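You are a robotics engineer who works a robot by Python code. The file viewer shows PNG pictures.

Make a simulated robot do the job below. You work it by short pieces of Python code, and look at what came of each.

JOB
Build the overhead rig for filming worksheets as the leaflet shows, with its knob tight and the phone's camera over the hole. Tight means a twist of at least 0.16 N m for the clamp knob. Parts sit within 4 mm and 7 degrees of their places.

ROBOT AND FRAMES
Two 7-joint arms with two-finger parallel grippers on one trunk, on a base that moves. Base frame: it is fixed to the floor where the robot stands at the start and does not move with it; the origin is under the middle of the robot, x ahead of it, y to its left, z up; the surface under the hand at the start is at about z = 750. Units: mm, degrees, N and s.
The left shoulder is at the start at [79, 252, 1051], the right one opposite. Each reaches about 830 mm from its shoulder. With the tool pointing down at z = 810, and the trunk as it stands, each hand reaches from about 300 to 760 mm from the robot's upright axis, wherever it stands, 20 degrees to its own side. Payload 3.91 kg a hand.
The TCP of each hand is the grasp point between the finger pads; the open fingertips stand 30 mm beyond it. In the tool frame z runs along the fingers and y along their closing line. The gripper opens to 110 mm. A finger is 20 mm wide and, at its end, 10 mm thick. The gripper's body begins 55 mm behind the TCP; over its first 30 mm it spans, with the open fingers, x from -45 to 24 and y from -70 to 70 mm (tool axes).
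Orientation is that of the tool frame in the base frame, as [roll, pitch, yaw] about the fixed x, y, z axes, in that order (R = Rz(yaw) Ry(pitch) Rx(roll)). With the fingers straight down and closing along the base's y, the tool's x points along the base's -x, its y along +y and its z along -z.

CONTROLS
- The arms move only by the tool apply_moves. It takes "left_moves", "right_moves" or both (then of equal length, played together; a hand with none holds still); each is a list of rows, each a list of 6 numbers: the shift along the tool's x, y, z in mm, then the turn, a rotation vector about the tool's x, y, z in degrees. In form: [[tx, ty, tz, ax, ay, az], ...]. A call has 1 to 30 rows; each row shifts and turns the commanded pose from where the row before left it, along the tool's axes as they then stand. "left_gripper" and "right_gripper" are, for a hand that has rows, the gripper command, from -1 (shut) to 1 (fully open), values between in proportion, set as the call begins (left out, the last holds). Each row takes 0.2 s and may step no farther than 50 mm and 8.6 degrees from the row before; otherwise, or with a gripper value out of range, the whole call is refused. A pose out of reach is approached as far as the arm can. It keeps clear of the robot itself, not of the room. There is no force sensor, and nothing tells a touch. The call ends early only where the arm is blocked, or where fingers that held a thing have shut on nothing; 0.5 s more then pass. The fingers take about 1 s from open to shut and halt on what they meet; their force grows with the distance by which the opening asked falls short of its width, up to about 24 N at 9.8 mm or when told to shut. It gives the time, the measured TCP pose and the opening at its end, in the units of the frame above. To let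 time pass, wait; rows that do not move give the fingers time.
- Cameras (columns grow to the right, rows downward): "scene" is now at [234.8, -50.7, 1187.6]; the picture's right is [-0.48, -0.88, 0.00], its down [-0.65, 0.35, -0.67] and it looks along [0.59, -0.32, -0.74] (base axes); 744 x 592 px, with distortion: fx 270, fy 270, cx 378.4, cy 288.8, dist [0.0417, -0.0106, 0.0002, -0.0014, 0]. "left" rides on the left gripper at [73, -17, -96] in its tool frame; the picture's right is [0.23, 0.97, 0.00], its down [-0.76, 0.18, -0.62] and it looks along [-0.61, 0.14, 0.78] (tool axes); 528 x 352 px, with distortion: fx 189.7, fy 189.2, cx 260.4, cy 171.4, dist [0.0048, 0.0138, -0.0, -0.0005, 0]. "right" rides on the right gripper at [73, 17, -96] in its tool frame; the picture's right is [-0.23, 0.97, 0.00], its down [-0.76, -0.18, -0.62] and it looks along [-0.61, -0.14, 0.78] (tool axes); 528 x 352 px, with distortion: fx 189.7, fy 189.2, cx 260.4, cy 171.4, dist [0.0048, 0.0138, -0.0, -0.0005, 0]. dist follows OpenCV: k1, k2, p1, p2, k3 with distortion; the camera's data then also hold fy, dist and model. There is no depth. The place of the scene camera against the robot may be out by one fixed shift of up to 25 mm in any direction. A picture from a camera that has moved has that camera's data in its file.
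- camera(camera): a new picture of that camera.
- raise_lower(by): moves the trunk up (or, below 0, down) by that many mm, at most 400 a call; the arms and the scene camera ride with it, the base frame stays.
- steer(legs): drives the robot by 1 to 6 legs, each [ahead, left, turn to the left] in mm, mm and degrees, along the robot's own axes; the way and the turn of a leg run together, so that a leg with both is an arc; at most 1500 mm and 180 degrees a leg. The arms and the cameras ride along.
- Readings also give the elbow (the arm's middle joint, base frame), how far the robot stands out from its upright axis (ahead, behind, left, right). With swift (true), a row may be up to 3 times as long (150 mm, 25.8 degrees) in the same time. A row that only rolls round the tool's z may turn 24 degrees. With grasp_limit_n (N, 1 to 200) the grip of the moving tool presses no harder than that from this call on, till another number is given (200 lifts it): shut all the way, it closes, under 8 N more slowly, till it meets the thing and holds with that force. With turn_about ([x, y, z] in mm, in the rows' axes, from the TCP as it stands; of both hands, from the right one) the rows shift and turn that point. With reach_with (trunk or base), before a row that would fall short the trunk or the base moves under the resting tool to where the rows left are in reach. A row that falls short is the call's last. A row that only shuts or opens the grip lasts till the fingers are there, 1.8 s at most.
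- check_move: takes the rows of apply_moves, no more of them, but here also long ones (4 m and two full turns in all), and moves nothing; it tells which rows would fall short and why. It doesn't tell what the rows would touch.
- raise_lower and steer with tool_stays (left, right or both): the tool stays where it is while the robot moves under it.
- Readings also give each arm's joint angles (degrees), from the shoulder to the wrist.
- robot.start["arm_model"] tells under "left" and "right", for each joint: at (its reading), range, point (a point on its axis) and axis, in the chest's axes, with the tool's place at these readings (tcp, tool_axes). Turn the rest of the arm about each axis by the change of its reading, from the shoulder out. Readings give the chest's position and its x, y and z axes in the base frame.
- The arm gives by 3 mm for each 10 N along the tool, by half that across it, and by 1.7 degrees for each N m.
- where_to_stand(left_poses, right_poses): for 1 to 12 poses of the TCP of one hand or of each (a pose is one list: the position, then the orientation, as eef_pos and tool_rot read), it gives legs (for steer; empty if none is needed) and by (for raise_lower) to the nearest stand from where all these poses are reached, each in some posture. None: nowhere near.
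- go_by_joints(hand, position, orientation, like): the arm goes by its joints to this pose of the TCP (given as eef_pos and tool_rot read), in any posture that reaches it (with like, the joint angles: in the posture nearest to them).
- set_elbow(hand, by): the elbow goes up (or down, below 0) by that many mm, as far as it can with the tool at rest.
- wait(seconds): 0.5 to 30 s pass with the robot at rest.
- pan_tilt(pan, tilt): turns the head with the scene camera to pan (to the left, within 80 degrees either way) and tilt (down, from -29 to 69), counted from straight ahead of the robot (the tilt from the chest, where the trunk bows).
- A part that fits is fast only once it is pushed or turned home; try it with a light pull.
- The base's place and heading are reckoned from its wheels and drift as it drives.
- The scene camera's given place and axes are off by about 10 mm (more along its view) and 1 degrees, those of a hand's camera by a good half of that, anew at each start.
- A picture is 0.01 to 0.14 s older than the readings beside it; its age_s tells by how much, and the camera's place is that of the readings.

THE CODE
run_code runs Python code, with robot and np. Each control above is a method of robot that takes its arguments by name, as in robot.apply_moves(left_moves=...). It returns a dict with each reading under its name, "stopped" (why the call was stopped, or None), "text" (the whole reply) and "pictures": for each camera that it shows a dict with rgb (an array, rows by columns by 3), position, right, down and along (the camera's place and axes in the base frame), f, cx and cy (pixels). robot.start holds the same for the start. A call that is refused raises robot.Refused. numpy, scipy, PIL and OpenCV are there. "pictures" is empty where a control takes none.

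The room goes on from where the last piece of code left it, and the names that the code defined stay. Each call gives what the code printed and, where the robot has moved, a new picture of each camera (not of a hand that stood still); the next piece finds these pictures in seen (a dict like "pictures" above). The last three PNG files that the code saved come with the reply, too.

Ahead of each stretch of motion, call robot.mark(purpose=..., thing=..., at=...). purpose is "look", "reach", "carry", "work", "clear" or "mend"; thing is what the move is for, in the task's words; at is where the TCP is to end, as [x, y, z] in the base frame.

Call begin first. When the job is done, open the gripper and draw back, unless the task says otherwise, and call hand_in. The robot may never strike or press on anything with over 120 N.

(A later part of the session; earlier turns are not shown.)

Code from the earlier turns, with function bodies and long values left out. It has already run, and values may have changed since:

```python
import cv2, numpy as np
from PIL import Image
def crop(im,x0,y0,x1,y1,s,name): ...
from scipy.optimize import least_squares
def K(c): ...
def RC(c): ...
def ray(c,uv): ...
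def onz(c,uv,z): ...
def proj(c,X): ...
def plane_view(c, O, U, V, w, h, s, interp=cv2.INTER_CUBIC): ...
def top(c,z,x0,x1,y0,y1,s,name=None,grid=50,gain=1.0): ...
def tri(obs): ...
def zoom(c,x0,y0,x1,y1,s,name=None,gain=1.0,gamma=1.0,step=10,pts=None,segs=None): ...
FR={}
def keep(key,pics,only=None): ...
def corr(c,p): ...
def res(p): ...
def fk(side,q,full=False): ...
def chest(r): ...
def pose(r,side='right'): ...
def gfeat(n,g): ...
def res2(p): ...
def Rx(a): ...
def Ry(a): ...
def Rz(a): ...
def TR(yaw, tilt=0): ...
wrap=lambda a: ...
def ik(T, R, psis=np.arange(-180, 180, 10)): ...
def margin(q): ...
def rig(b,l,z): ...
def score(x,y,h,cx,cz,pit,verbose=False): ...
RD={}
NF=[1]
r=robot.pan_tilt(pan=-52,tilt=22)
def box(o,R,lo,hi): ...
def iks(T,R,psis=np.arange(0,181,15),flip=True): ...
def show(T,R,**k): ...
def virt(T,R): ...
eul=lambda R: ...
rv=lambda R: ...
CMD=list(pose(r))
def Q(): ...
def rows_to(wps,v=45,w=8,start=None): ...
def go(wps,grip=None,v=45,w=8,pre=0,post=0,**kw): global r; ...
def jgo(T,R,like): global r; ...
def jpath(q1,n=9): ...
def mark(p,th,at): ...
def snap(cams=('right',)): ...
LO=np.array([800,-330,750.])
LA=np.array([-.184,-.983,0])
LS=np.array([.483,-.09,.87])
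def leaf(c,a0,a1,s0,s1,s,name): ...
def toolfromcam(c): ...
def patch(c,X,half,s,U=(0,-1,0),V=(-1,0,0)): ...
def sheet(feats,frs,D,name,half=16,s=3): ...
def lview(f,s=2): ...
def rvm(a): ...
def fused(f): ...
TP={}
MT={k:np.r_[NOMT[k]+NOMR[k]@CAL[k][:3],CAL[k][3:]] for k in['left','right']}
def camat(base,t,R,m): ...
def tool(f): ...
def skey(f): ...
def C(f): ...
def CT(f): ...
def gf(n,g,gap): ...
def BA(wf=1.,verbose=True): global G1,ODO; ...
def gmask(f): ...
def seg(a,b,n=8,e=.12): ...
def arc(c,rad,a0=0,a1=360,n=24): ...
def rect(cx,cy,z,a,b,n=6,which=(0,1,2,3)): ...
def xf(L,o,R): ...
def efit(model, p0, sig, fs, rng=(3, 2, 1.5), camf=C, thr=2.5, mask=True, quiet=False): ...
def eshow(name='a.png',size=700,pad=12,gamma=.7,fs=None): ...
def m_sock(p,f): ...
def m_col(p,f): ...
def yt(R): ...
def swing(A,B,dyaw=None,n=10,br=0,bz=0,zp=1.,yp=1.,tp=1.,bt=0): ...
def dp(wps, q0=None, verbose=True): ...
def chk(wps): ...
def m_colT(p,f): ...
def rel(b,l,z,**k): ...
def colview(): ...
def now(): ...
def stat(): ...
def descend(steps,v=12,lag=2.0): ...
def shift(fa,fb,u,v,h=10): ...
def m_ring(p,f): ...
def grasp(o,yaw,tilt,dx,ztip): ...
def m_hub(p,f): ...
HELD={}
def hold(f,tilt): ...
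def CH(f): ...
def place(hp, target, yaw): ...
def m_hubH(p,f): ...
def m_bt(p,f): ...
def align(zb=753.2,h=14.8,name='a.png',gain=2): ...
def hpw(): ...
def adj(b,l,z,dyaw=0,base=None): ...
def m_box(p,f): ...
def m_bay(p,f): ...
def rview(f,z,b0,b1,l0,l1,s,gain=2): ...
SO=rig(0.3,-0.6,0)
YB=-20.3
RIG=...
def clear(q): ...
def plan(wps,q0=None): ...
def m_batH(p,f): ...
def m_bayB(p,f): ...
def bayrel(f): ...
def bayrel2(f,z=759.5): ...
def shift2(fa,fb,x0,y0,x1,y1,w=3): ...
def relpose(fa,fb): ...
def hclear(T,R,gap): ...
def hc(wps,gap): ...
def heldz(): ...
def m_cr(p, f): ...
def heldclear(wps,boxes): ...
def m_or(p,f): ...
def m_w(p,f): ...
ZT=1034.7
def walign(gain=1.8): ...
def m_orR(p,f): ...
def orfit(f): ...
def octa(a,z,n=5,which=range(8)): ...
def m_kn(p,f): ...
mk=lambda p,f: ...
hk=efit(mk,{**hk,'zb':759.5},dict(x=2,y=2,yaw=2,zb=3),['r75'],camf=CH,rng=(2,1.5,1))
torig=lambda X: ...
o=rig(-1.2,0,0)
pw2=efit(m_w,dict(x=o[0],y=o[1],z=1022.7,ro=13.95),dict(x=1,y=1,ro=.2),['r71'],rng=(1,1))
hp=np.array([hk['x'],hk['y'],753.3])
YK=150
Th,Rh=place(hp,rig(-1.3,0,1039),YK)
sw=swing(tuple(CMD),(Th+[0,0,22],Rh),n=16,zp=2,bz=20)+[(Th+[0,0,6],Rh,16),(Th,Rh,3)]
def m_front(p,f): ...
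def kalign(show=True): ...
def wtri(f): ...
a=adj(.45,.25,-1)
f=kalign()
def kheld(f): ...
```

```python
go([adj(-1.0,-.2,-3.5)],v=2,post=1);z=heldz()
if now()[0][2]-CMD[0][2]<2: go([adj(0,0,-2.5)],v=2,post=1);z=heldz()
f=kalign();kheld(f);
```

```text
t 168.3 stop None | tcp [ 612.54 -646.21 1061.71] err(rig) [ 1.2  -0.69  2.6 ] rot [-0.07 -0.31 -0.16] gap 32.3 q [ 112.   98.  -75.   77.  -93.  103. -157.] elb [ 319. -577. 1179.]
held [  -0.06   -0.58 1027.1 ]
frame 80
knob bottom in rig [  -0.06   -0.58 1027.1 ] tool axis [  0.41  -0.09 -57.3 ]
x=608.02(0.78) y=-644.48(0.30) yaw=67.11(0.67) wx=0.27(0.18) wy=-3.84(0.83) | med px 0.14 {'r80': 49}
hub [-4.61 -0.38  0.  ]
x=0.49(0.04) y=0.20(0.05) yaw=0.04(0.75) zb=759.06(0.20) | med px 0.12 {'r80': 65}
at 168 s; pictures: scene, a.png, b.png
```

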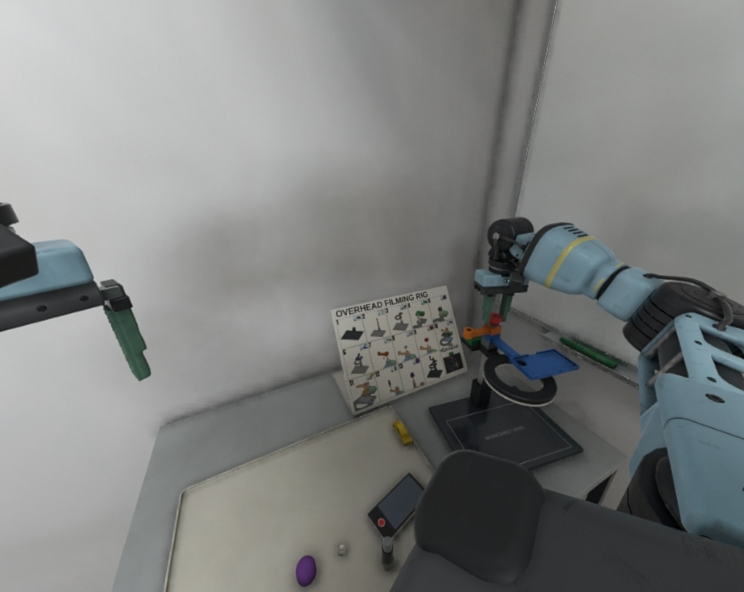

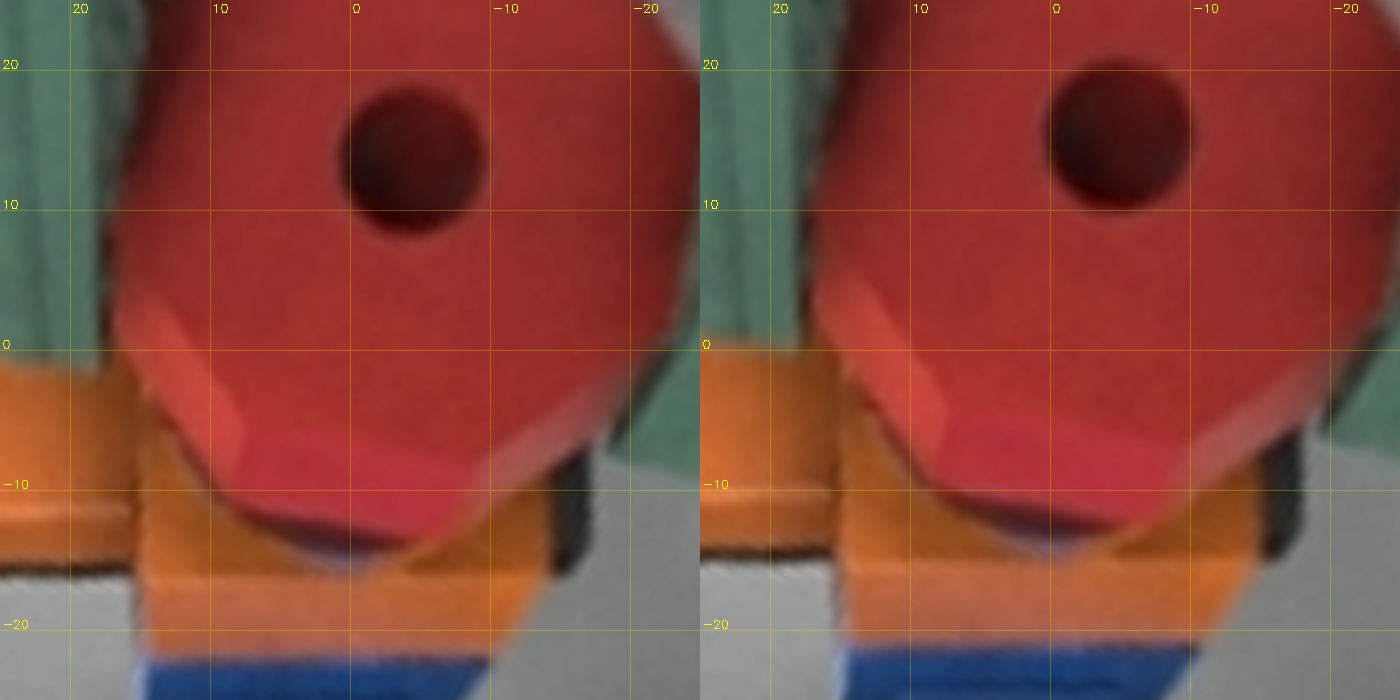

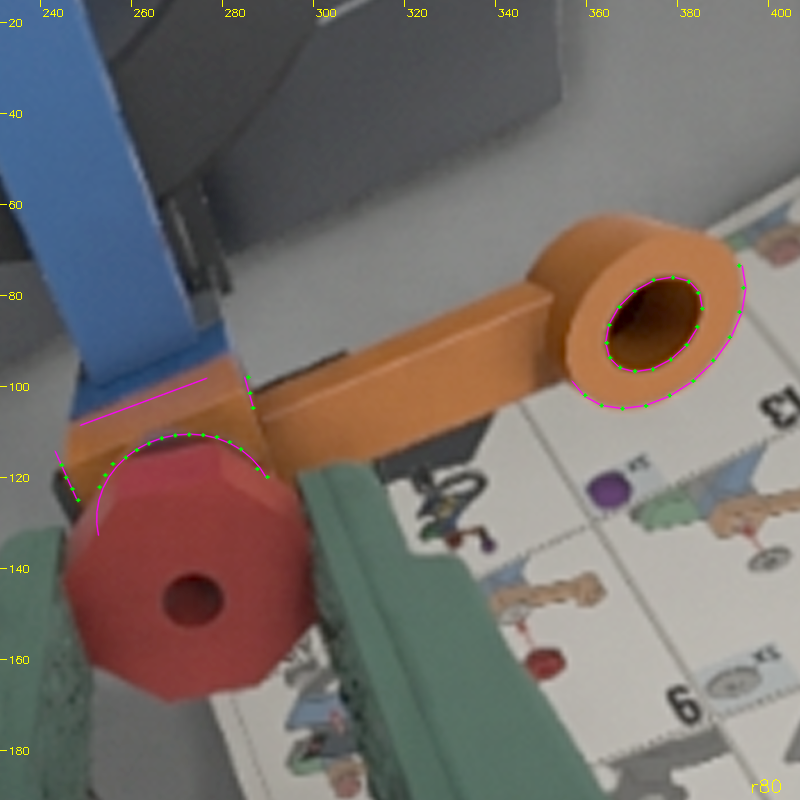

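```python
S0=f's{NF[0]}'
def kstat():
    k=snap(('right','scene'));f=f'r{k}';heldz()
    p=efit(lambda p,f:xf(octa(p['a'],p['z'],8,(3,4,5))+octa(p['a'],p['zb'],8,(0,1,7))+[arc((0,0,p['z']),p['rh'],n=14)],[p['x'],p['y'],0],Rz(p['yaw'])),hk,dict(x=2,y=2,yaw=8),[f],camf=CH,rng=(3,2,1.5,1))
    print('plate',shift2(S0,f's{k}',424,400,442,418),'tray',shift2(S0,f's{k}',385,398,415,450));return p
def turn(d,dz,n=None):
    n=n or int(np.ceil(abs(d)/7.6));return [adj(0,0,-dz*(i+1)/n,-d*(i+1)/n) for i in range(n)]
chk(turn(315,3,14))
go(turn(45,.3),grip=0,grasp_limit_n=10);p=kstat()
if r['right_finger_gap']<33.4 and abs(p['yaw'])<3: go(turn(45,.3));p=kstat()
```

```text
14 every row is in reach
t 169.9 stop None | tcp [ 611.77 -646.62 1060.88] err(rig) [ 0.68 -0.97  2.07] rot [ 0.01 -0.44 -0.03] gap 32.8 q [ 110.   99.  -73.   77.  -93.  103. -112.] elb [ 317. -579. 1183.]
frame 81
held [  -0.5    -0.81 1026.27]
x=0.46(0.04) y=0.13(0.05) yaw=-0.02(0.76) | med px 0.12 {'r81': 60}
plate (0.0, 0.0, 1.0) tray (0.0, 0.0, 1.0)
t 171.4 stop None | tcp [ 610.03 -646.81 1060.49] err(rig) [-0.56 -1.53  1.99] rot [ 0.13 -0.34  0.15] gap 32.8 q [111.  99. -75.  77. -93. 103. -68.] elb [ 318. -578. 1178.]
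frame 82
held [  -1.8    -1.3  1025.89]
x=0.37(0.04) y=0.17(0.05) yaw=-0.82(0.95) | med px 0.12 {'r82': 60}
plate (-0.25, 0.15, 1.0) tray (-0.25, 0.1, 0.99)
at 171 s; pictures: scene, right
```

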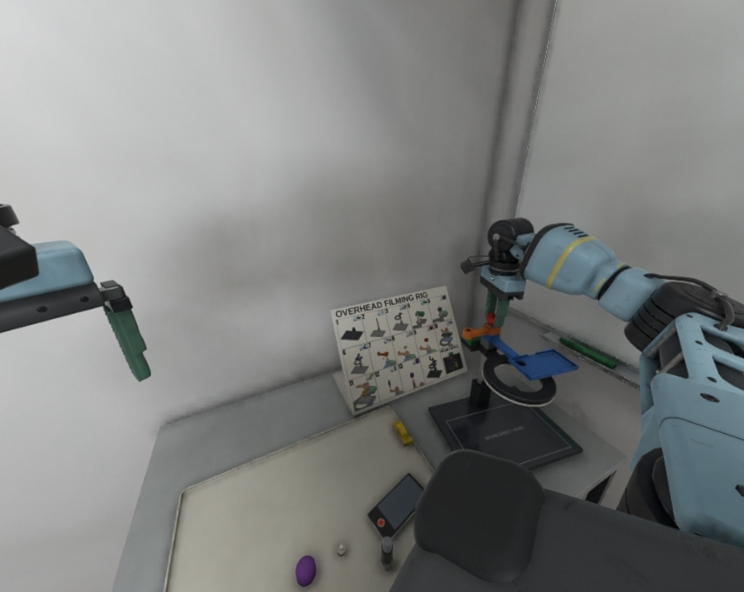

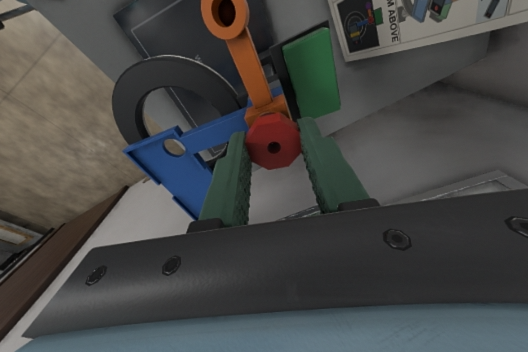

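```python
def platemove():
    s=f's{NF[0]}';a=shift2(S0,s,424,400,442,418);b=shift2(S0,s,385,398,415,450);return np.hypot(a[0]-b[0],a[1]-b[1])
def screw(steps):
    for d in steps:
        if not go(turn(d,.4*d/45)): return 'stopped'
        p=kstat()
        if r['right_finger_gap']>33.4 or abs(p['yaw'])>3: return 'slip'
        if platemove()>.3: return 'base'
    return 'free'
print(screw([45,45,45,45,45]))
```

```text
t 172.9 stop None | tcp [ 610.55 -646.16 1061.05] err(rig) [ 0.07 -0.81  2.95] rot [ 0.13 -0.2  -0.13] gap 32.8 q [114.  98. -77.  77. -93. 104. -22.] elb [ 318. -579. 1179.]
frame 83
held [  -1.25   -0.59 1026.45]
x=0.26(0.05) y=0.13(0.06) yaw=-1.07(1.08) | med px 0.15 {'r83': 58}
plate (-0.2, 0.15, 1.0) tray (-0.2, 0.1, 0.99)
t 174.5 stop None | tcp [ 610.95 -645.11 1060.9 ] err(rig) [ 0.3  -0.01  3.19] rot [ 0.14 -0.25 -0.04] gap 32.8 q [111.  99. -74.  77. -93. 103.  23.] elb [ 315. -580. 1183.]
frame 84
held [  -0.99    0.23 1026.3 ]
x=0.29(0.04) y=0.25(0.06) yaw=-0.18(0.98) | med px 0.11 {'r84': 57}
plate (-0.2, 0.15, 1.0) tray (-0.2, 0.05, 0.99)
t 176.0 stop None | tcp [ 611.28 -644.77 1060.62] err(rig) [0.42 0.05 3.32] rot [ 0.03 -0.4  -0.  ] gap 32.8 q [113.  99. -76.  77. -93. 103.  68.] elb [ 317. -579. 1178.]
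frame 85
held [  -0.79    0.22 1026.02]
x=0.22(0.06) y=0.18(0.06) yaw=0.32(1.23) | med px 0.17 {'r85': 52}
plate (-0.15, 0.15, 1.0) tray (-0.15, 0.1, 0.99)
t 177.5 stop None | tcp [ 611.39 -645.28 1060.45] err(rig) [ 0.39 -0.6   3.55] rot [ 0.06 -0.36  0.05] gap 32.8 q [116.  98. -78.  77. -94. 104. 113.] elb [ 319. -578. 1179.]
frame 86
held [  -0.84   -0.41 1025.85]
x=0.12(0.05) y=0.22(0.06) yaw=1.01(1.05) | med px 0.13 {'r86': 56}
plate (-0.15, 0.05, 1.0) tray (-0.15, 0.0, 0.99)
t 179.1 stop None | tcp [ 612.75 -645.21 1059.83] err(rig) [1.26 0.   3.32] rot [ 0.   -0.36 -0.02] gap 32.8 q [112.  98. -76.  77. -93. 103. 158.] elb [ 320. -577. 1182.]
frame 87
held [   0.03    0.16 1025.22]
x=0.06(0.04) y=0.24(0.06) yaw=0.57(0.94) | med px 0.15 {'r87': 60}
plate (-0.15, 0.1, 1.0) tray (-0.15, 0.0, 0.99)
free
at 179 s; pictures: scene, right
```

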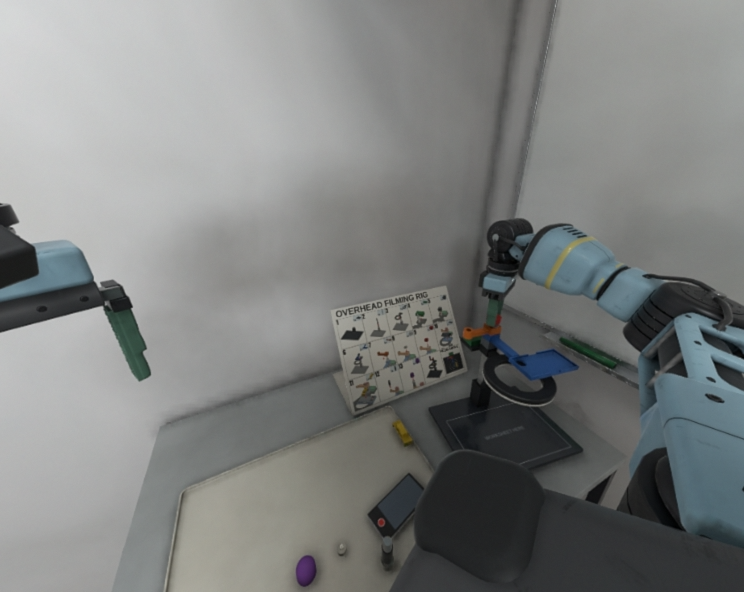

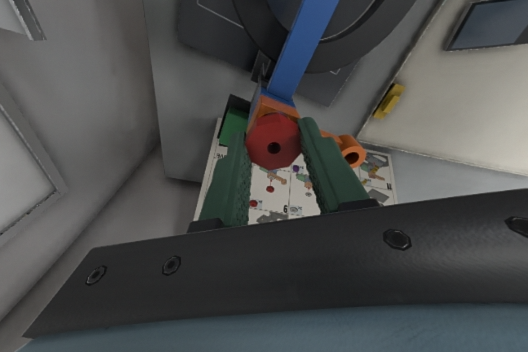

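```python
def rollback(deg,gap=46):
    global r
    n=int(np.ceil(deg/23));rows=[[0.]*6]+[[0,0,0,0,0,-deg/n]]*n
    r=robot.apply_moves(right_moves=rows,right_gripper=gap/55-1);CMD[1]=CMD[1]@rvm([0,0,-deg]);stat();return not r['stopped']
go([adj(0,0,2.3)]);go([],grip=46,pre=1);rollback(315);k=snap(('right','scene'));f=f'r{k}'
def knobw(f,yaw):
    o=rig(-1,0,0);p=efit(lambda p,f:xf(octa(33.25,18.15,8)+octa(33.25,6,8,(0,1,7))+[arc((0,0,18.15),4.2,n=14)],[p['x'],p['y'],p['z']],Rz(p['yaw'])),dict(x=o[0],y=o[1],z=1025.5,yaw=yaw),dict(x=2,y=2,z=2,yaw=8),[f],rng=(3,2,1.5,1),quiet=True);print(f,'knob',torig([p['x'],p['y'],p['z']]),p['yaw'])
knobw('r80',150);knobw(f,150)
Image.fromarray(np.hstack([zoom(FR[g],235,85,310,180,9,gamma=.6) for g in['r80',f]])).save('a.png')
```

```text
t 179.6 stop None | tcp [ 612.52 -645.41 1059.9 ] err(rig) [ 1.11 -0.26  1.1 ] rot [-0.   -0.36 -0.14] gap 32.8 q [112.  99. -76.  77. -93. 103. 158.] elb [ 320. -577. 1182.]
t 180.1 stop None | tcp [ 611.03 -645.28 1059.27] err(rig) [-0.33 -0.66  0.47] rot [ 0.09  0.08 -0.14] gap 45.6 q [112.  99. -76.  77. -93. 103. 158.] elb [ 320. -577. 1182.]
t 183.6 stop None | tcp [ 612.59 -645.96 1058.61] err(rig) [ 1.37 -0.75 -0.19] rot [ 0.12 -0.38  0.18] gap 45.6 q [ 110.   99.  -74.   77.  -92.  102. -158.] elb [ 314. -576. 1182.]
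frame 88
r80 knob [  -0.35   -0.53 1027.46] 149.85985882631525
r88 knob [  -0.21   -0.75 1026.76] 149.7092043884857
at 184 s; pictures: scene, right, a.png
```

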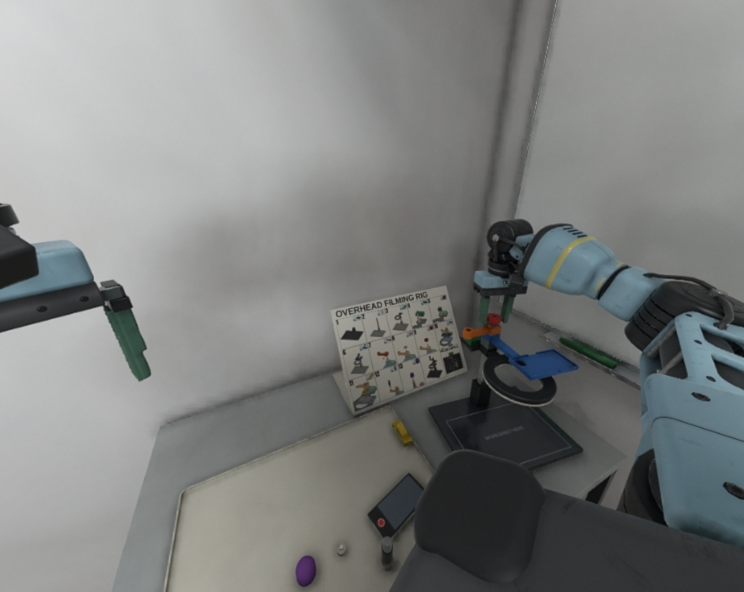

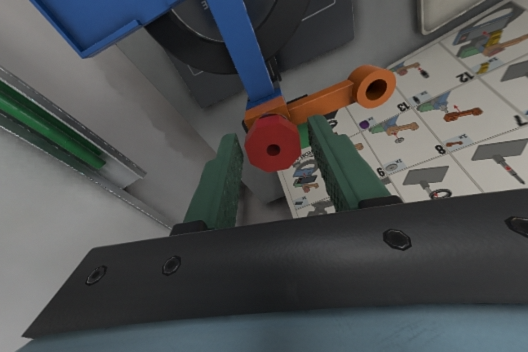

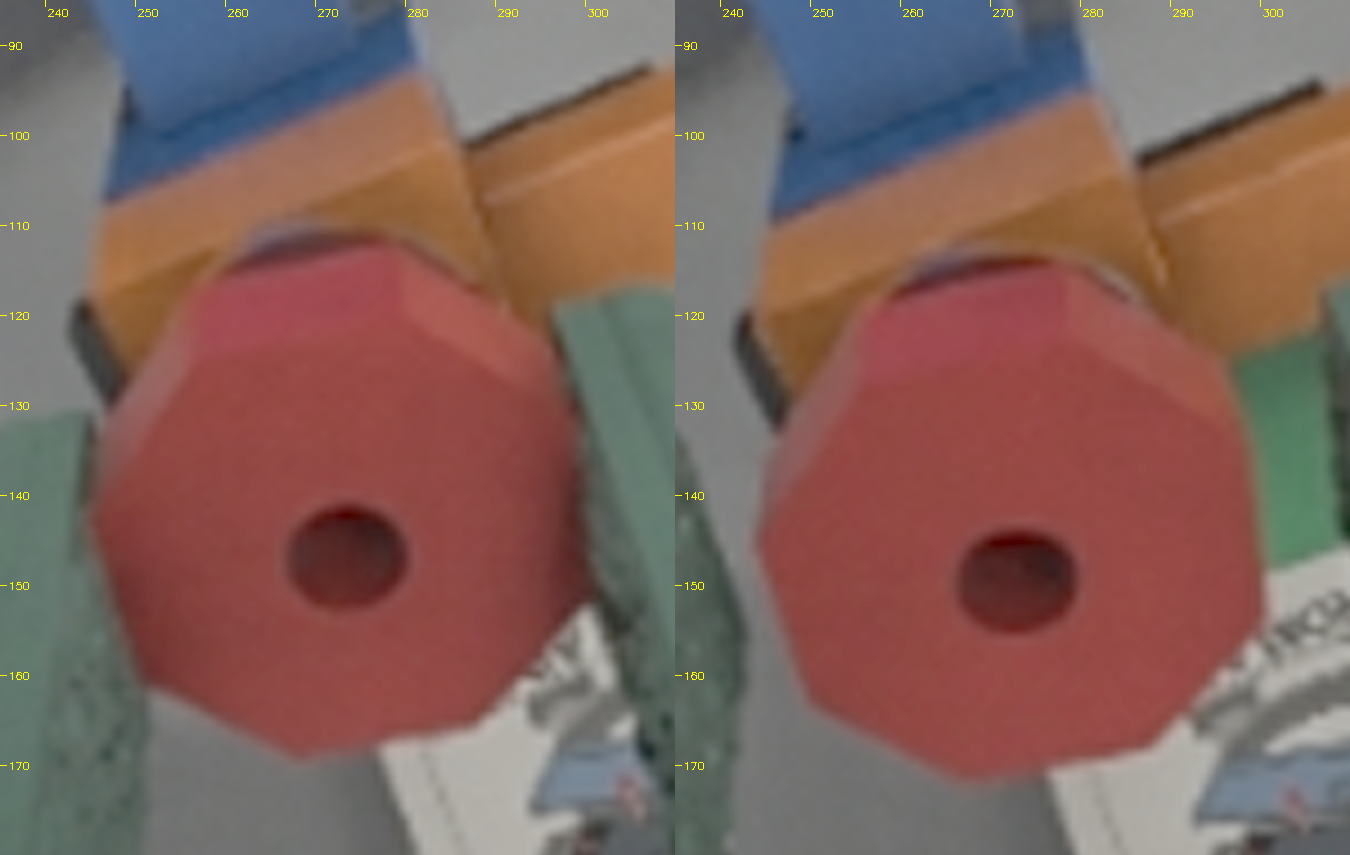

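```python
def regrip():
    global hk,hp
    go([],grip=0,pre=1,grasp_limit_n=10);k=snap();f=f'r{k}'
    p=efit(lambda p,f:xf(octa(33.25,18.15,8,(0,1,3,4,5,7))+octa(33.25,6,8,(0,1,7))+[arc((0,0,18.15),4.2,n=14)],[p['x'],p['y'],p['z']],Rz(p['yaw'])),dict(x=0,y=.2,z=755,yaw=0),dict(x=2,y=2,z=2,yaw=8),[f],camf=CH,rng=(3,2,1.5,1))
    hp=np.array([p['x'],0.1,p['z']]);hk={**hk,'x':p['x'],'y':p['y'],'z':p['z']+18.15,'zb':p['z']+6,'yaw':0};heldz()
regrip();go([adj(0,0,-.8)])
def screw(steps):
    for d in steps:
        if not go(turn(d,1.25*d/360,int(np.ceil(d/8.4)))): return 'stopped'
        p=kstat()
        if r['right_finger_gap']>33.4 or abs(p['yaw'])>3: return 'slip'
        if platemove()>.3: return 'base'
    return 'free'
print(screw([105,105,105]))
```

```text
t 184.6 stop None | tcp [ 612.19 -646.37 1058.52] err(rig) [ 1.14 -1.28 -0.28] rot [-0.19 -0.21 -0.08] gap 33.1 q [ 109.   99.  -74.   77.  -93.  102. -157.] elb [ 318. -579. 1180.]
frame 89
x=0.42(0.09) y=0.18(0.04) z=756.09(0.16) yaw=0.54(0.62) | med px 0.08 {'r89': 79}
held [  -0.31   -0.81 1026.71]
t 184.9 stop None | tcp [ 612.18 -646.38 1058.52] err(rig) [ 1.14 -1.29  0.52] rot [-0.19 -0.2  -0.11] gap 32.5 q [ 109.   99.  -74.   77.  -93.  102. -157.] elb [ 318. -579. 1180.]
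t 190.4 stop None | tcp [ 611.74 -645.39 1058.03] err(rig) [ 0.87 -0.15  0.39] rot [-0.09  0.    0.02] gap 32.5 q [112.  98. -76.  77. -93. 103. -52.] elb [ 318. -578. 1179.]
frame 90
held [  -0.7     0.37 1026.22]
x=0.40(0.04) y=0.19(0.05) yaw=0.42(0.77) | med px 0.09 {'r90': 59}
plate (-0.25, 0.05, 1.0) tray (-0.3, 0.05, 0.99)
t 196.1 stop None | tcp [ 613.02 -646.06 1057.94] err(rig) [ 2.53 -0.89  0.67] rot [ 0.13 -0.14  0.11] gap 32.5 q [111.  98. -75.  76. -93. 103.  52.] elb [ 318. -578. 1180.]
frame 91
held [   1.04   -0.25 1026.13]
x=0.29(0.05) y=0.11(0.06) yaw=-0.56(0.91) | med px 0.11 {'r91': 53}
plate (-0.3, 0.25, 1.0) tray (-0.25, 0.2, 0.98)
t 201.7 stop None | tcp [ 612.07 -645.75 1057.79] err(rig) [ 0.93 -1.01  0.88] rot [-0.1  -0.21 -0.26] gap 32.5 q [114.  98. -78.  77. -93. 103. 158.] elb [ 316. -577. 1180.]
frame 92
held [  -0.52   -0.5  1025.98]
x=0.39(0.05) y=0.18(0.05) yaw=1.53(0.83) | med px 0.16 {'r92': 60}
plate (-0.3, 0.2, 1.0) tray (-0.3, 0.2, 0.99)
free
at 202 s; pictures: scene, right
```

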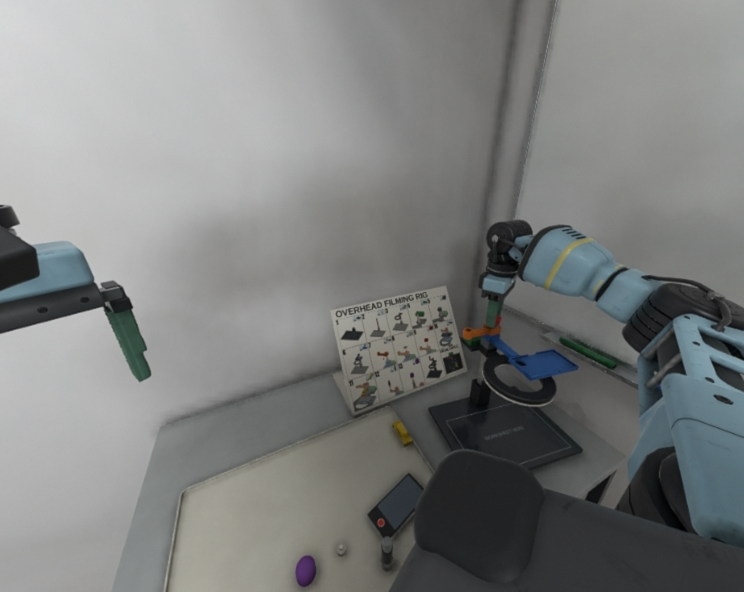

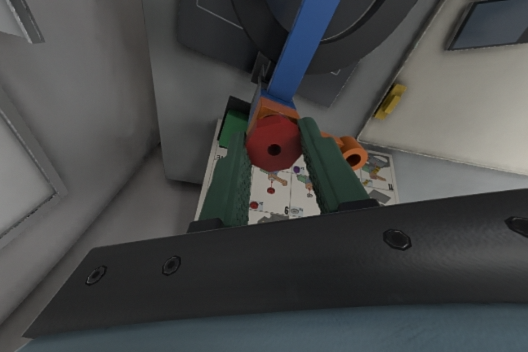

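```python
def register(fa,fb):
    ca=C(fa);ga=cv2.cvtColor(FR[fa]['rgb'],cv2.COLOR_RGB2GRAY);gb=cv2.cvtColor(FR[fb]['rgb'],cv2.COLOR_RGB2GRAY)
    gb=np.clip(gb*(ga.mean()/gb.mean()),0,255).astype(np.uint8)
    m=cv2.erode(gmask(fa)&gmask(fb),np.ones((17,17)))
    for P_ in RIG+[np.array([rig(b,l,z) for b in(-22,22) for l in(-22,22) for z in(900,1050)])]:
        u=proj(ca,P_);u=u[(u>-900).all(1)]
        if len(u)>2: mm=np.zeros_like(m);cv2.fillConvexPoly(mm,cv2.convexHull(u.astype(np.int32)),1);m[cv2.dilate(mm,np.ones((25,25)))>0]=0
    p=cv2.goodFeaturesToTrack(ga,90,.02,6,mask=m)[:,0];n=np.cross(LA,LS);d=ray(ca,p);X=ca['position']+d*((LO-ca['position'])@n/(d@n))[:,None]
    a,s_=(X-LO)@LA,(X-LO)@LS;inl=(a>-5)&(a<430)&(s_>-5)&(s_<305);X2=onz(ca,p,760);u=X2@[.981,-.194,0];v=X2@[.194,.981,0];ok=inl|((u>460)&(u<1000)&(v>-700)&(v<300));X=np.where(inl[:,None],X,X2)[ok];p=p[ok]
    q,st,e=cv2.calcOpticalFlowPyrLK(ga,gb,p,None,winSize=(13,13),maxLevel=2,criteria=(3,50,1e-3));t,R=tool(fa)
    s=least_squares(lambda e:((proj(camat(FR[fb],t+e[:3],rvm(e[3:])@R,MT['right']),X)-q)/.1).ravel(),np.zeros(6),loss='cauchy');e=s.x
    TP[fb]=(t+e[:3],rvm(e[3:])@R);print(fb,len(p),'hand shift',Rz(YB).T@e[:3],'sd',np.sqrt(np.diag(np.linalg.pinv(s.jac.T@s.jac)))[:3],'res',np.median(abs(s.fun))*.1)
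def knobw(f,yaw,z=1026):
    o=rig(-.5,0,0);p=efit(lambda p,f:xf(octa(33.25,18.15,8,(0,1,3,4,5,7))+octa(33.25,6,8,(0,1,7))+[arc((0,0,18.15),4.2,n=14)],[p['x'],p['y'],p['z']],Rz(p['yaw'])),dict(x=o[0],y=o[1],z=z,yaw=yaw),dict(x=2,y=2,z=2,yaw=8),[f],rng=(3,2,1.5,1),quiet=True);print(f,'knob',torig([p['x'],p['y'],p['z']]),p['yaw']);return p
register('r87','r92');knobw('r87',-165);knobw('r92',-165)
register('r80','r88');knobw('r80',150);knobw('r88',150);register('r80','r89');knobw('r89',150)
Image.fromarray(np.hstack([zoom(FR[g],235,85,310,180,9,gamma=.6) for g in['r87','r92']])).save('a.png')
```

```text
r92 32 hand shift [ 0.26 -0.89 -2.79] sd [0.3  0.2  0.19] res 0.13919024020418647
r87 knob [  -0.12    0.05 1026.15] -163.86185660966714
r92 knob [   0.25   -0.63 1025.13] -163.62851509685052
r88 75 hand shift [ 0.06  0.69 -3.58] sd [0.25 0.16 0.23] res 0.04715810075214222
r80 knob [  -0.34   -0.53 1027.44] 149.8509348635738
r88 knob [  -0.21   -0.29 1026.48] 149.63375206729833
r89 79 hand shift [ 0.15  0.75 -3.76] sd [0.22 0.23 0.26] res 0.04679032227100777
r89 knob [  -0.04    0.22 1026.36] 150.07013312256134
at 202 s; pictures: a.png
```

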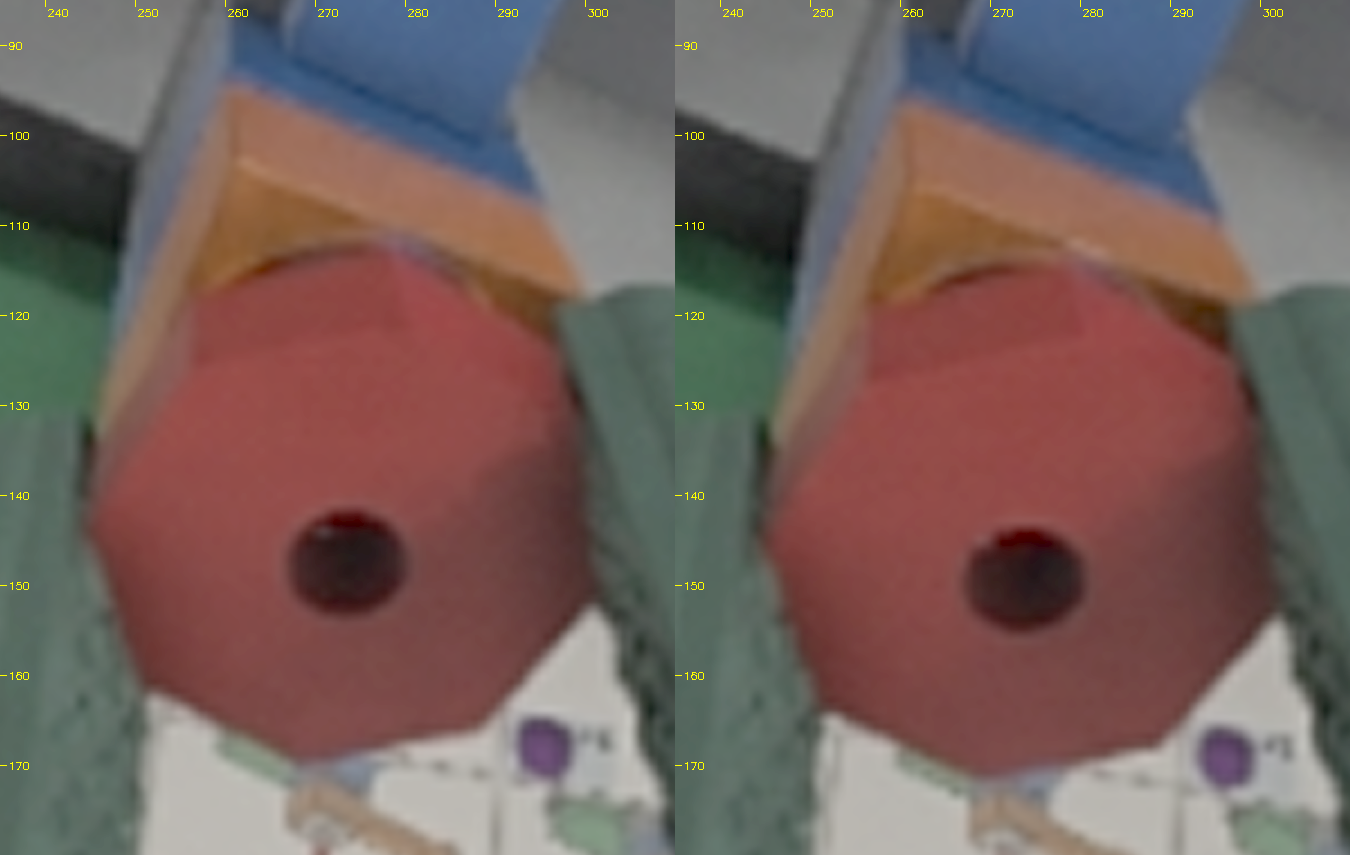

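```python
import inspect
def screw(steps):
    for d in steps:
        if not go(turn(d,1.25*d/360,int(np.ceil(d/7.9)))): return 'stopped'
        p=kstat()
        if r['right_finger_gap']>33.4 or abs(p['yaw'])>3: return 'slip'
        if platemove()>.3: return 'base'
    return 'free'
mark('work','clamp knob',CMD[0])
go([],grip=46,pre=1); rollback(315); regrip(); print(screw([105,105,105]))
```

```text
t 202.2 stop None | tcp [ 612.   -645.78 1057.61] err(rig) [ 0.87 -1.06  0.7 ] rot [-0.12 -0.18 -0.3 ] gap 45.9 q [114.  98. -78.  77. -93. 103. 158.] elb [ 316. -578. 1179.]
t 205.6 stop None | tcp [ 612.07 -645.47 1057.75] err(rig) [ 0.83 -0.74  0.84] rot [-0.04 -0.14 -0.02] gap 45.9 q [ 113.   99.  -76.   77.  -93.  103. -157.] elb [ 318. -576. 1179.]
t 206.8 stop None | tcp [ 612.16 -645.25 1057.68] err(rig) [ 0.84 -0.51  0.77] rot [-0.08 -0.14  0.09] gap 33.2 q [ 113.   99.  -76.   77.  -93.  103. -157.] elb [ 318. -576. 1179.]
frame 93
x=-0.76(0.12) y=0.12(0.05) z=755.60(0.18) yaw=0.17(0.81) | med px 0.09 {'r93': 77}
held [   0.37    0.11 1025.38]
t 210.6 stop None | tcp [ 612.58 -644.63 1056.75] err(rig) [-0.08 -0.28  0.2 ] rot [-0.11 -0.02  0.04] gap 32.8 q [110.  99. -74.  77. -93. 102. -52.] elb [ 318. -577. 1183.]
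frame 94
held [  -0.62    0.33 1024.45]
x=-0.72(0.04) y=0.14(0.05) yaw=0.25(0.73) | med px 0.11 {'r94': 60}
plate (-0.3, 0.2, 1.0) tray (-0.3, 0.2, 0.99)
t 213.7 stop None | tcp [ 613.01 -645.71 1057.08] err(rig) [0.51 0.04 0.9 ] rot [-0.23 -0.09 -0.22] gap 32.8 q [111.  98. -75.  77. -93. 103.  53.] elb [ 320. -578. 1184.]
frame 95
held [   0.01    0.58 1024.78]
x=-0.75(0.05) y=-0.01(0.06) yaw=-0.49(1.03) | med px 0.19 {'r95': 58}
plate (-0.25, 0.15, 1.0) tray (-0.3, 0.15, 0.99)
t 217.3 stop None | tcp [ 611.18 -646.34 1056.62] err(rig) [ 0.21 -1.3   0.8 ] rot [ 0.07 -0.1   0.07] gap 32.8 q [113.  99. -77.  77. -93. 103. 158.] elb [ 319. -577. 1180.]
frame 96
held [  -0.3    -0.59 1024.32]
x=-0.67(0.04) y=0.13(0.05) yaw=0.94(0.80) | med px 0.12 {'r96': 61}
plate (-0.3, 0.15, 1.0) tray (-0.3, 0.2, 0.99)
free
at 217 s; pictures: scene
```

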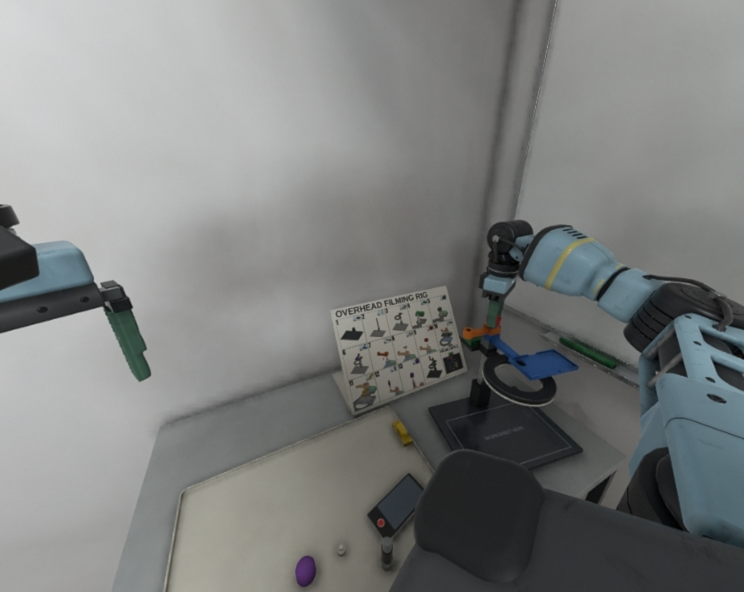

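```python
go([],grip=46,pre=1); rollback(315); regrip(); print(screw([105,70,70,70]))
```

```text
t 218.8 stop None | tcp [ 610.71 -645.49 1056.19] err(rig) [-0.54 -0.67  0.37] rot [ 0.06 -0.07 -0.37] gap 45.7 q [113.  99. -77.  77. -93. 103. 158.] elb [ 318. -580. 1184.]
t 222.2 stop None | tcp [ 611.56 -645.25 1058.29] err(rig) [ 0.18 -0.15  2.48] rot [ 0.1  -0.13 -0.1 ] gap 45.7 q [ 110.   99.  -74.   77.  -92.  103. -157.] elb [ 319. -576. 1183.]
t 223.2 stop None | tcp [ 611.46 -645.22 1058.46] err(rig) [ 0.08 -0.16  2.64] rot [ 0.09 -0.09 -0.08] gap 32.9 q [ 110.   99.  -74.   77.  -92.  103. -157.] elb [ 319. -576. 1183.]
frame 97
x=-0.52(0.12) y=0.09(0.05) z=753.47(0.19) yaw=0.79(0.75) | med px 0.10 {'r97': 81}
held [  -0.61    0.03 1024.02]
t 226.4 stop None | tcp [ 611.11 -645.04 1058.24] err(rig) [-1.02 -0.37  2.78] rot [-0.1  -0.28 -0.24] gap 32.8 q [113.  99. -76.  77. -93. 103. -52.] elb [ 319. -578. 1181.]
frame 98
held [  -1.59   -0.3  1023.8 ]
x=-0.51(0.04) y=0.15(0.05) yaw=0.49(0.76) | med px 0.11 {'r98': 58}
plate (-0.25, 0.15, 1.0) tray (-0.25, 0.15, 0.99)
t 228.8 stop None | tcp [ 612.69 -644.78 1058.17] err(rig) [0.16 0.92 2.96] rot [-0.16 -0.01 -0.34] gap 32.8 q [113.  98. -77.  77. -93. 103.  18.] elb [ 320. -579. 1177.]
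frame 99
held [  -0.58    0.96 1023.73]
x=-0.56(0.04) y=0.15(0.05) yaw=0.83(0.75) | med px 0.11 {'r99': 62}
plate (-0.3, 0.2, 1.0) tray (-0.25, 0.15, 0.99)
t 230.9 stop None | tcp [ 611.83 -646.39 1057.88] err(rig) [ 0.3  -0.52  2.92] rot [-0.05 -0.09 -0.22] gap 32.8 q [114.  98. -77.  76. -93. 103.  88.] elb [ 319. -576. 1178.]
frame 100
held [  -0.38   -0.41 1023.44]
x=-0.53(0.04) y=0.11(0.05) yaw=-0.14(0.84) | med px 0.13 {'r100': 58}
plate (-0.15, 0.1, 1.0) tray (-0.2, 0.05, 0.99)
t 233.0 stop None | tcp [ 611.39 -645.58 1057.  ] err(rig) [ 0.1  -0.16  2.28] rot [ 0.07 -0.13 -0.2 ] gap 32.8 q [113.  99. -76.  77. -93. 103. 158.] elb [ 316. -577. 1179.]
frame 101
held [  -0.57    0.01 1022.56]
x=-0.45(0.04) y=0.08(0.05) yaw=0.31(0.89) | med px 0.12 {'r101': 60}
plate (-0.3, 0.2, 1.0) tray (-0.25, 0.15, 0.98)
free
at 233 s; pictures: scene
```

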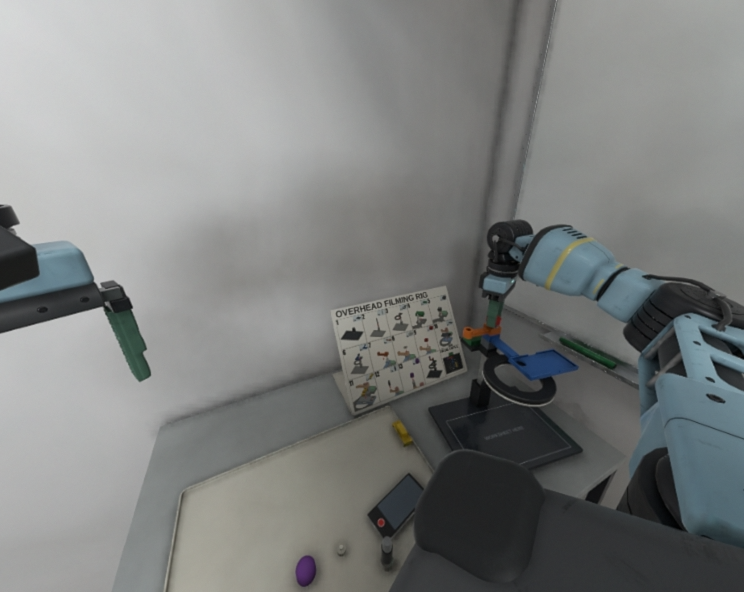

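```python
go([],grip=46,pre=1); rollback(315); regrip(); print(screw([45]*7))
zoom(C(f'r{NF[0]}'),160,100,360,260,4,'z.png')
```

```text
t 233.6 stop None | tcp [ 611.28 -646.1  1056.62] err(rig) [ 0.17 -0.68  1.89] rot [ 0.07 -0.16 -0.32] gap 45.9 q [113.  99. -77.  77. -93. 103. 158.] elb [ 316. -577. 1179.]
t 237.1 stop None | tcp [ 611.15 -644.87 1057.36] err(rig) [-0.38  0.43  2.64] rot [ 0.05 -0.42 -0.3 ] gap 45.9 q [ 112.   99.  -76.   77.  -93.  102. -157.] elb [ 316. -577. 1179.]
t 238.1 stop None | tcp [ 611.3  -644.94 1057.68] err(rig) [-0.21  0.41  2.95] rot [ 0.03 -0.46 -0.2 ] gap 33.0 q [ 112.   99.  -76.   77.  -93.  102. -157.] elb [ 316. -577. 1179.]
frame 102
x=-1.15(0.12) y=0.18(0.05) z=753.17(0.19) yaw=-0.04(0.77) | med px 0.11 {'r102': 79}
held [  -0.04    0.05 1022.95]
t 240.2 stop None | tcp [ 611.14 -645.58 1057.65] err(rig) [-0.65 -0.91  3.08] rot [ 0.11 -0.17 -0.29] gap 33.0 q [ 113.   99.  -76.   77.  -93.  103. -112.] elb [ 318. -578. 1179.]
frame 103
held [  -0.66   -1.21 1022.91]
x=-1.20(0.04) y=0.20(0.05) yaw=1.39(0.84) | med px 0.12 {'r103': 61}
plate (-0.25, 0.15, 1.0) tray (-0.25, 0.15, 0.99)
t 241.8 stop None | tcp [ 612.77 -645.96 1057.31] err(rig) [ 0.19 -0.8   2.9 ] rot [ 0.12 -0.12 -0.41] gap 33.0 q [110.  98. -74.  77. -92. 102. -67.] elb [ 319. -580. 1182.]
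frame 104
held [   0.15   -1.1  1022.57]
x=-1.11(0.04) y=0.15(0.05) yaw=0.51(0.76) | med px 0.12 {'r104': 60}
plate (-0.25, 0.15, 1.0) tray (-0.25, 0.1, 0.99)
t 243.3 stop None | tcp [ 613.   -646.4  1057.34] err(rig) [-0.11 -0.64  3.09] rot [ 0.02 -0.   -0.31] gap 33.0 q [111.  98. -75.  76. -93. 103. -22.] elb [ 320. -579. 1178.]
frame 105
held [  -0.22   -0.99 1022.61]
x=-1.15(0.05) y=0.13(0.06) yaw=0.86(0.84) | med px 0.17 {'r105': 57}
plate (-0.35, 0.2, 1.0) tray (-0.3, 0.2, 0.99)
t 244.8 stop None | tcp [ 613.96 -646.36 1057.86] err(rig) [0.67 0.57 3.76] rot [-0.05 -0.24  0.19] gap 33.4 q [112.  98. -76.  77. -93. 103.  22.] elb [ 319. -580. 1177.]
frame 106
held [   0.71    0.16 1023.12]
x=-1.28(0.04) y=0.12(0.05) yaw=4.14(0.71) | med px 0.13 {'r106': 62}
plate (-0.25, 0.15, 1.0) tray (-0.3, 0.15, 0.99)
slip
at 245 s; pictures: scene, right, z.png
```

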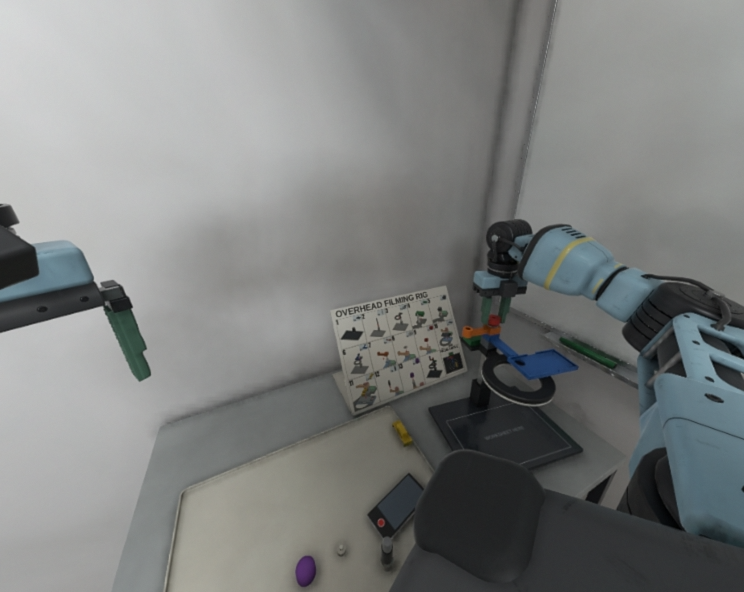

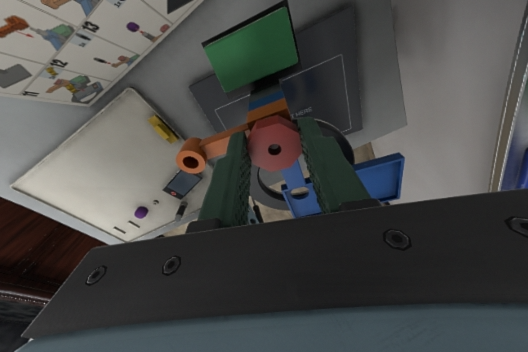

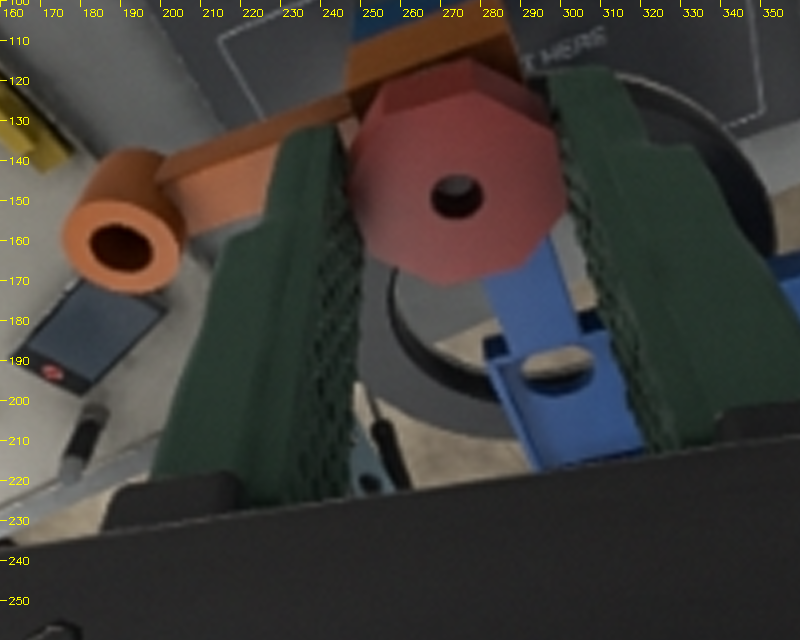

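```python
for k in range(102,107): print(k,np.round(RD[k]['right_joint_angles'] if 'right_joint_angles' in RD[k] else 0,2))
print([k for k in r.keys()])
print(screw([7.8]))
zoom(C(f'r{NF[0]}'),160,100,360,260,4,'z.png')
```

```text
102 0
103 0
104 0
105 0
106 0
['stopped', 'text', 'time', 'left_eef_pos', 'left_tool_rot', 'left_finger_gap', 'left_joint angles', 'left_elbow', 'right_eef_pos', 'right_tool_rot', 'right_finger_gap', 'right_joint angles', 'right_elbow', "right joints allow a turn about the tool's z of", 'trunk travel left (down, up)', 'robot x, y, heading', 'stands out', 'chest position', 'chest axes', 'head pan, tilt', 'pictures']
t 245.9 stop None | tcp [ 613.72 -646.4  1057.13] err(rig) [0.5  0.59 3.06] rot [ 0.04 -0.25 -0.11] gap 34.2 q [112.  98. -76.  76. -93. 102.  30.] elb [ 318. -577. 1180.]
frame 107
held [   0.55    0.25 1022.39]
x=-1.14(0.04) y=0.13(0.05) yaw=8.85(0.80) | med px 0.10 {'r107': 59}
plate (-0.25, 0.15, 1.0) tray (-0.25, 0.15, 0.99)
slip
at 246 s; pictures: scene, right, z.png
```

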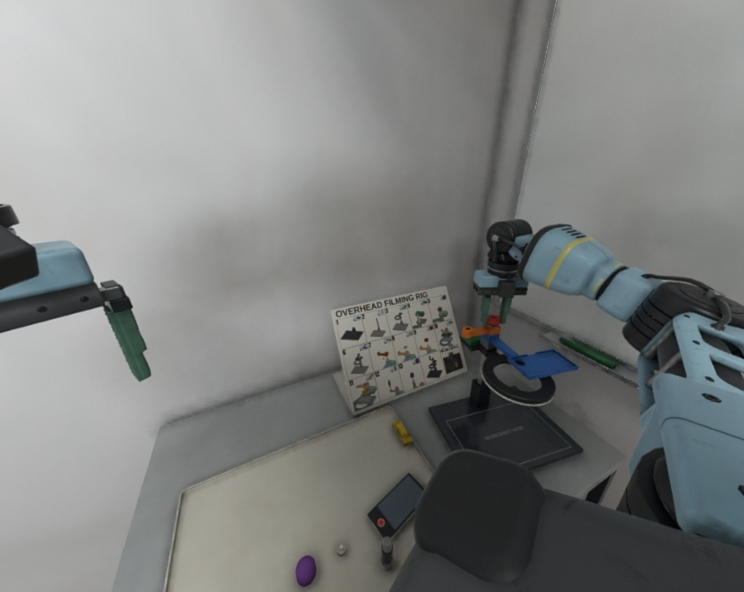

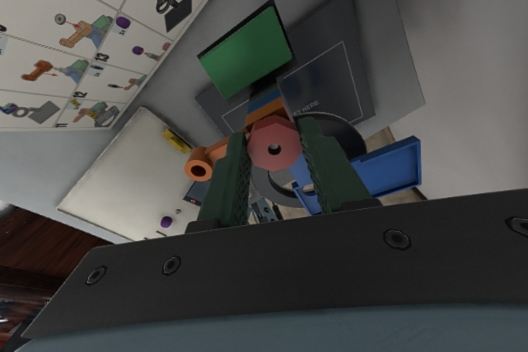

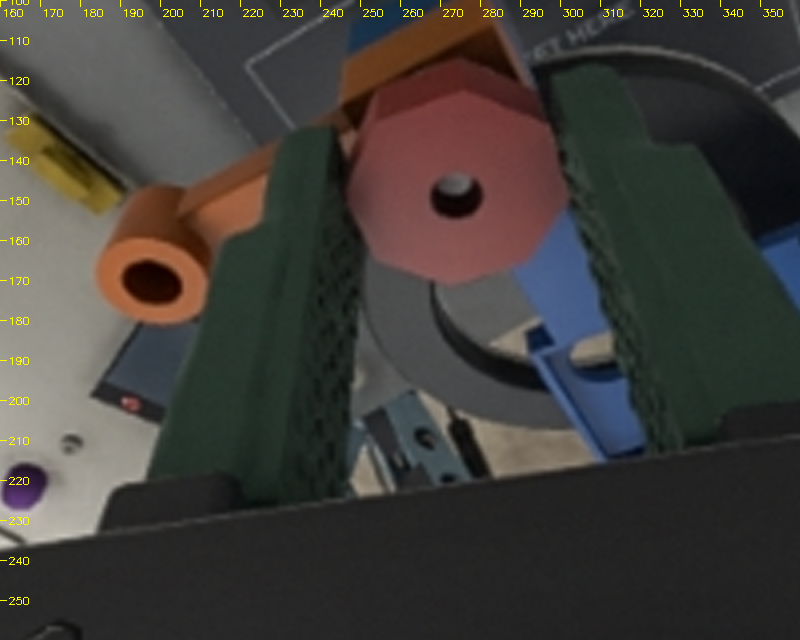

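```python
go(turn(6,0,2),grip=0,pre=1,grasp_limit_n=16); p=kstat(); print(platemove())
```

```text
t 246.8 stop None | tcp [ 613.43 -646.32 1057.67] err(rig) [0.25 0.66 3.6 ] rot [ 0.05 -0.29  0.64] gap 35.1 q [111.  99. -75.  77. -93. 102.  36.] elb [ 315. -579. 1182.]
frame 108
held [   0.32    0.31 1022.93]
x=-0.74(0.04) y=0.19(0.05) yaw=10.90(0.93) | med px 0.13 {'r108': 60}
plate (-0.2, 0.15, 1.0) tray (-0.2, 0.1, 0.99)
0.04999999999999999
at 247 s; pictures: scene, right
```

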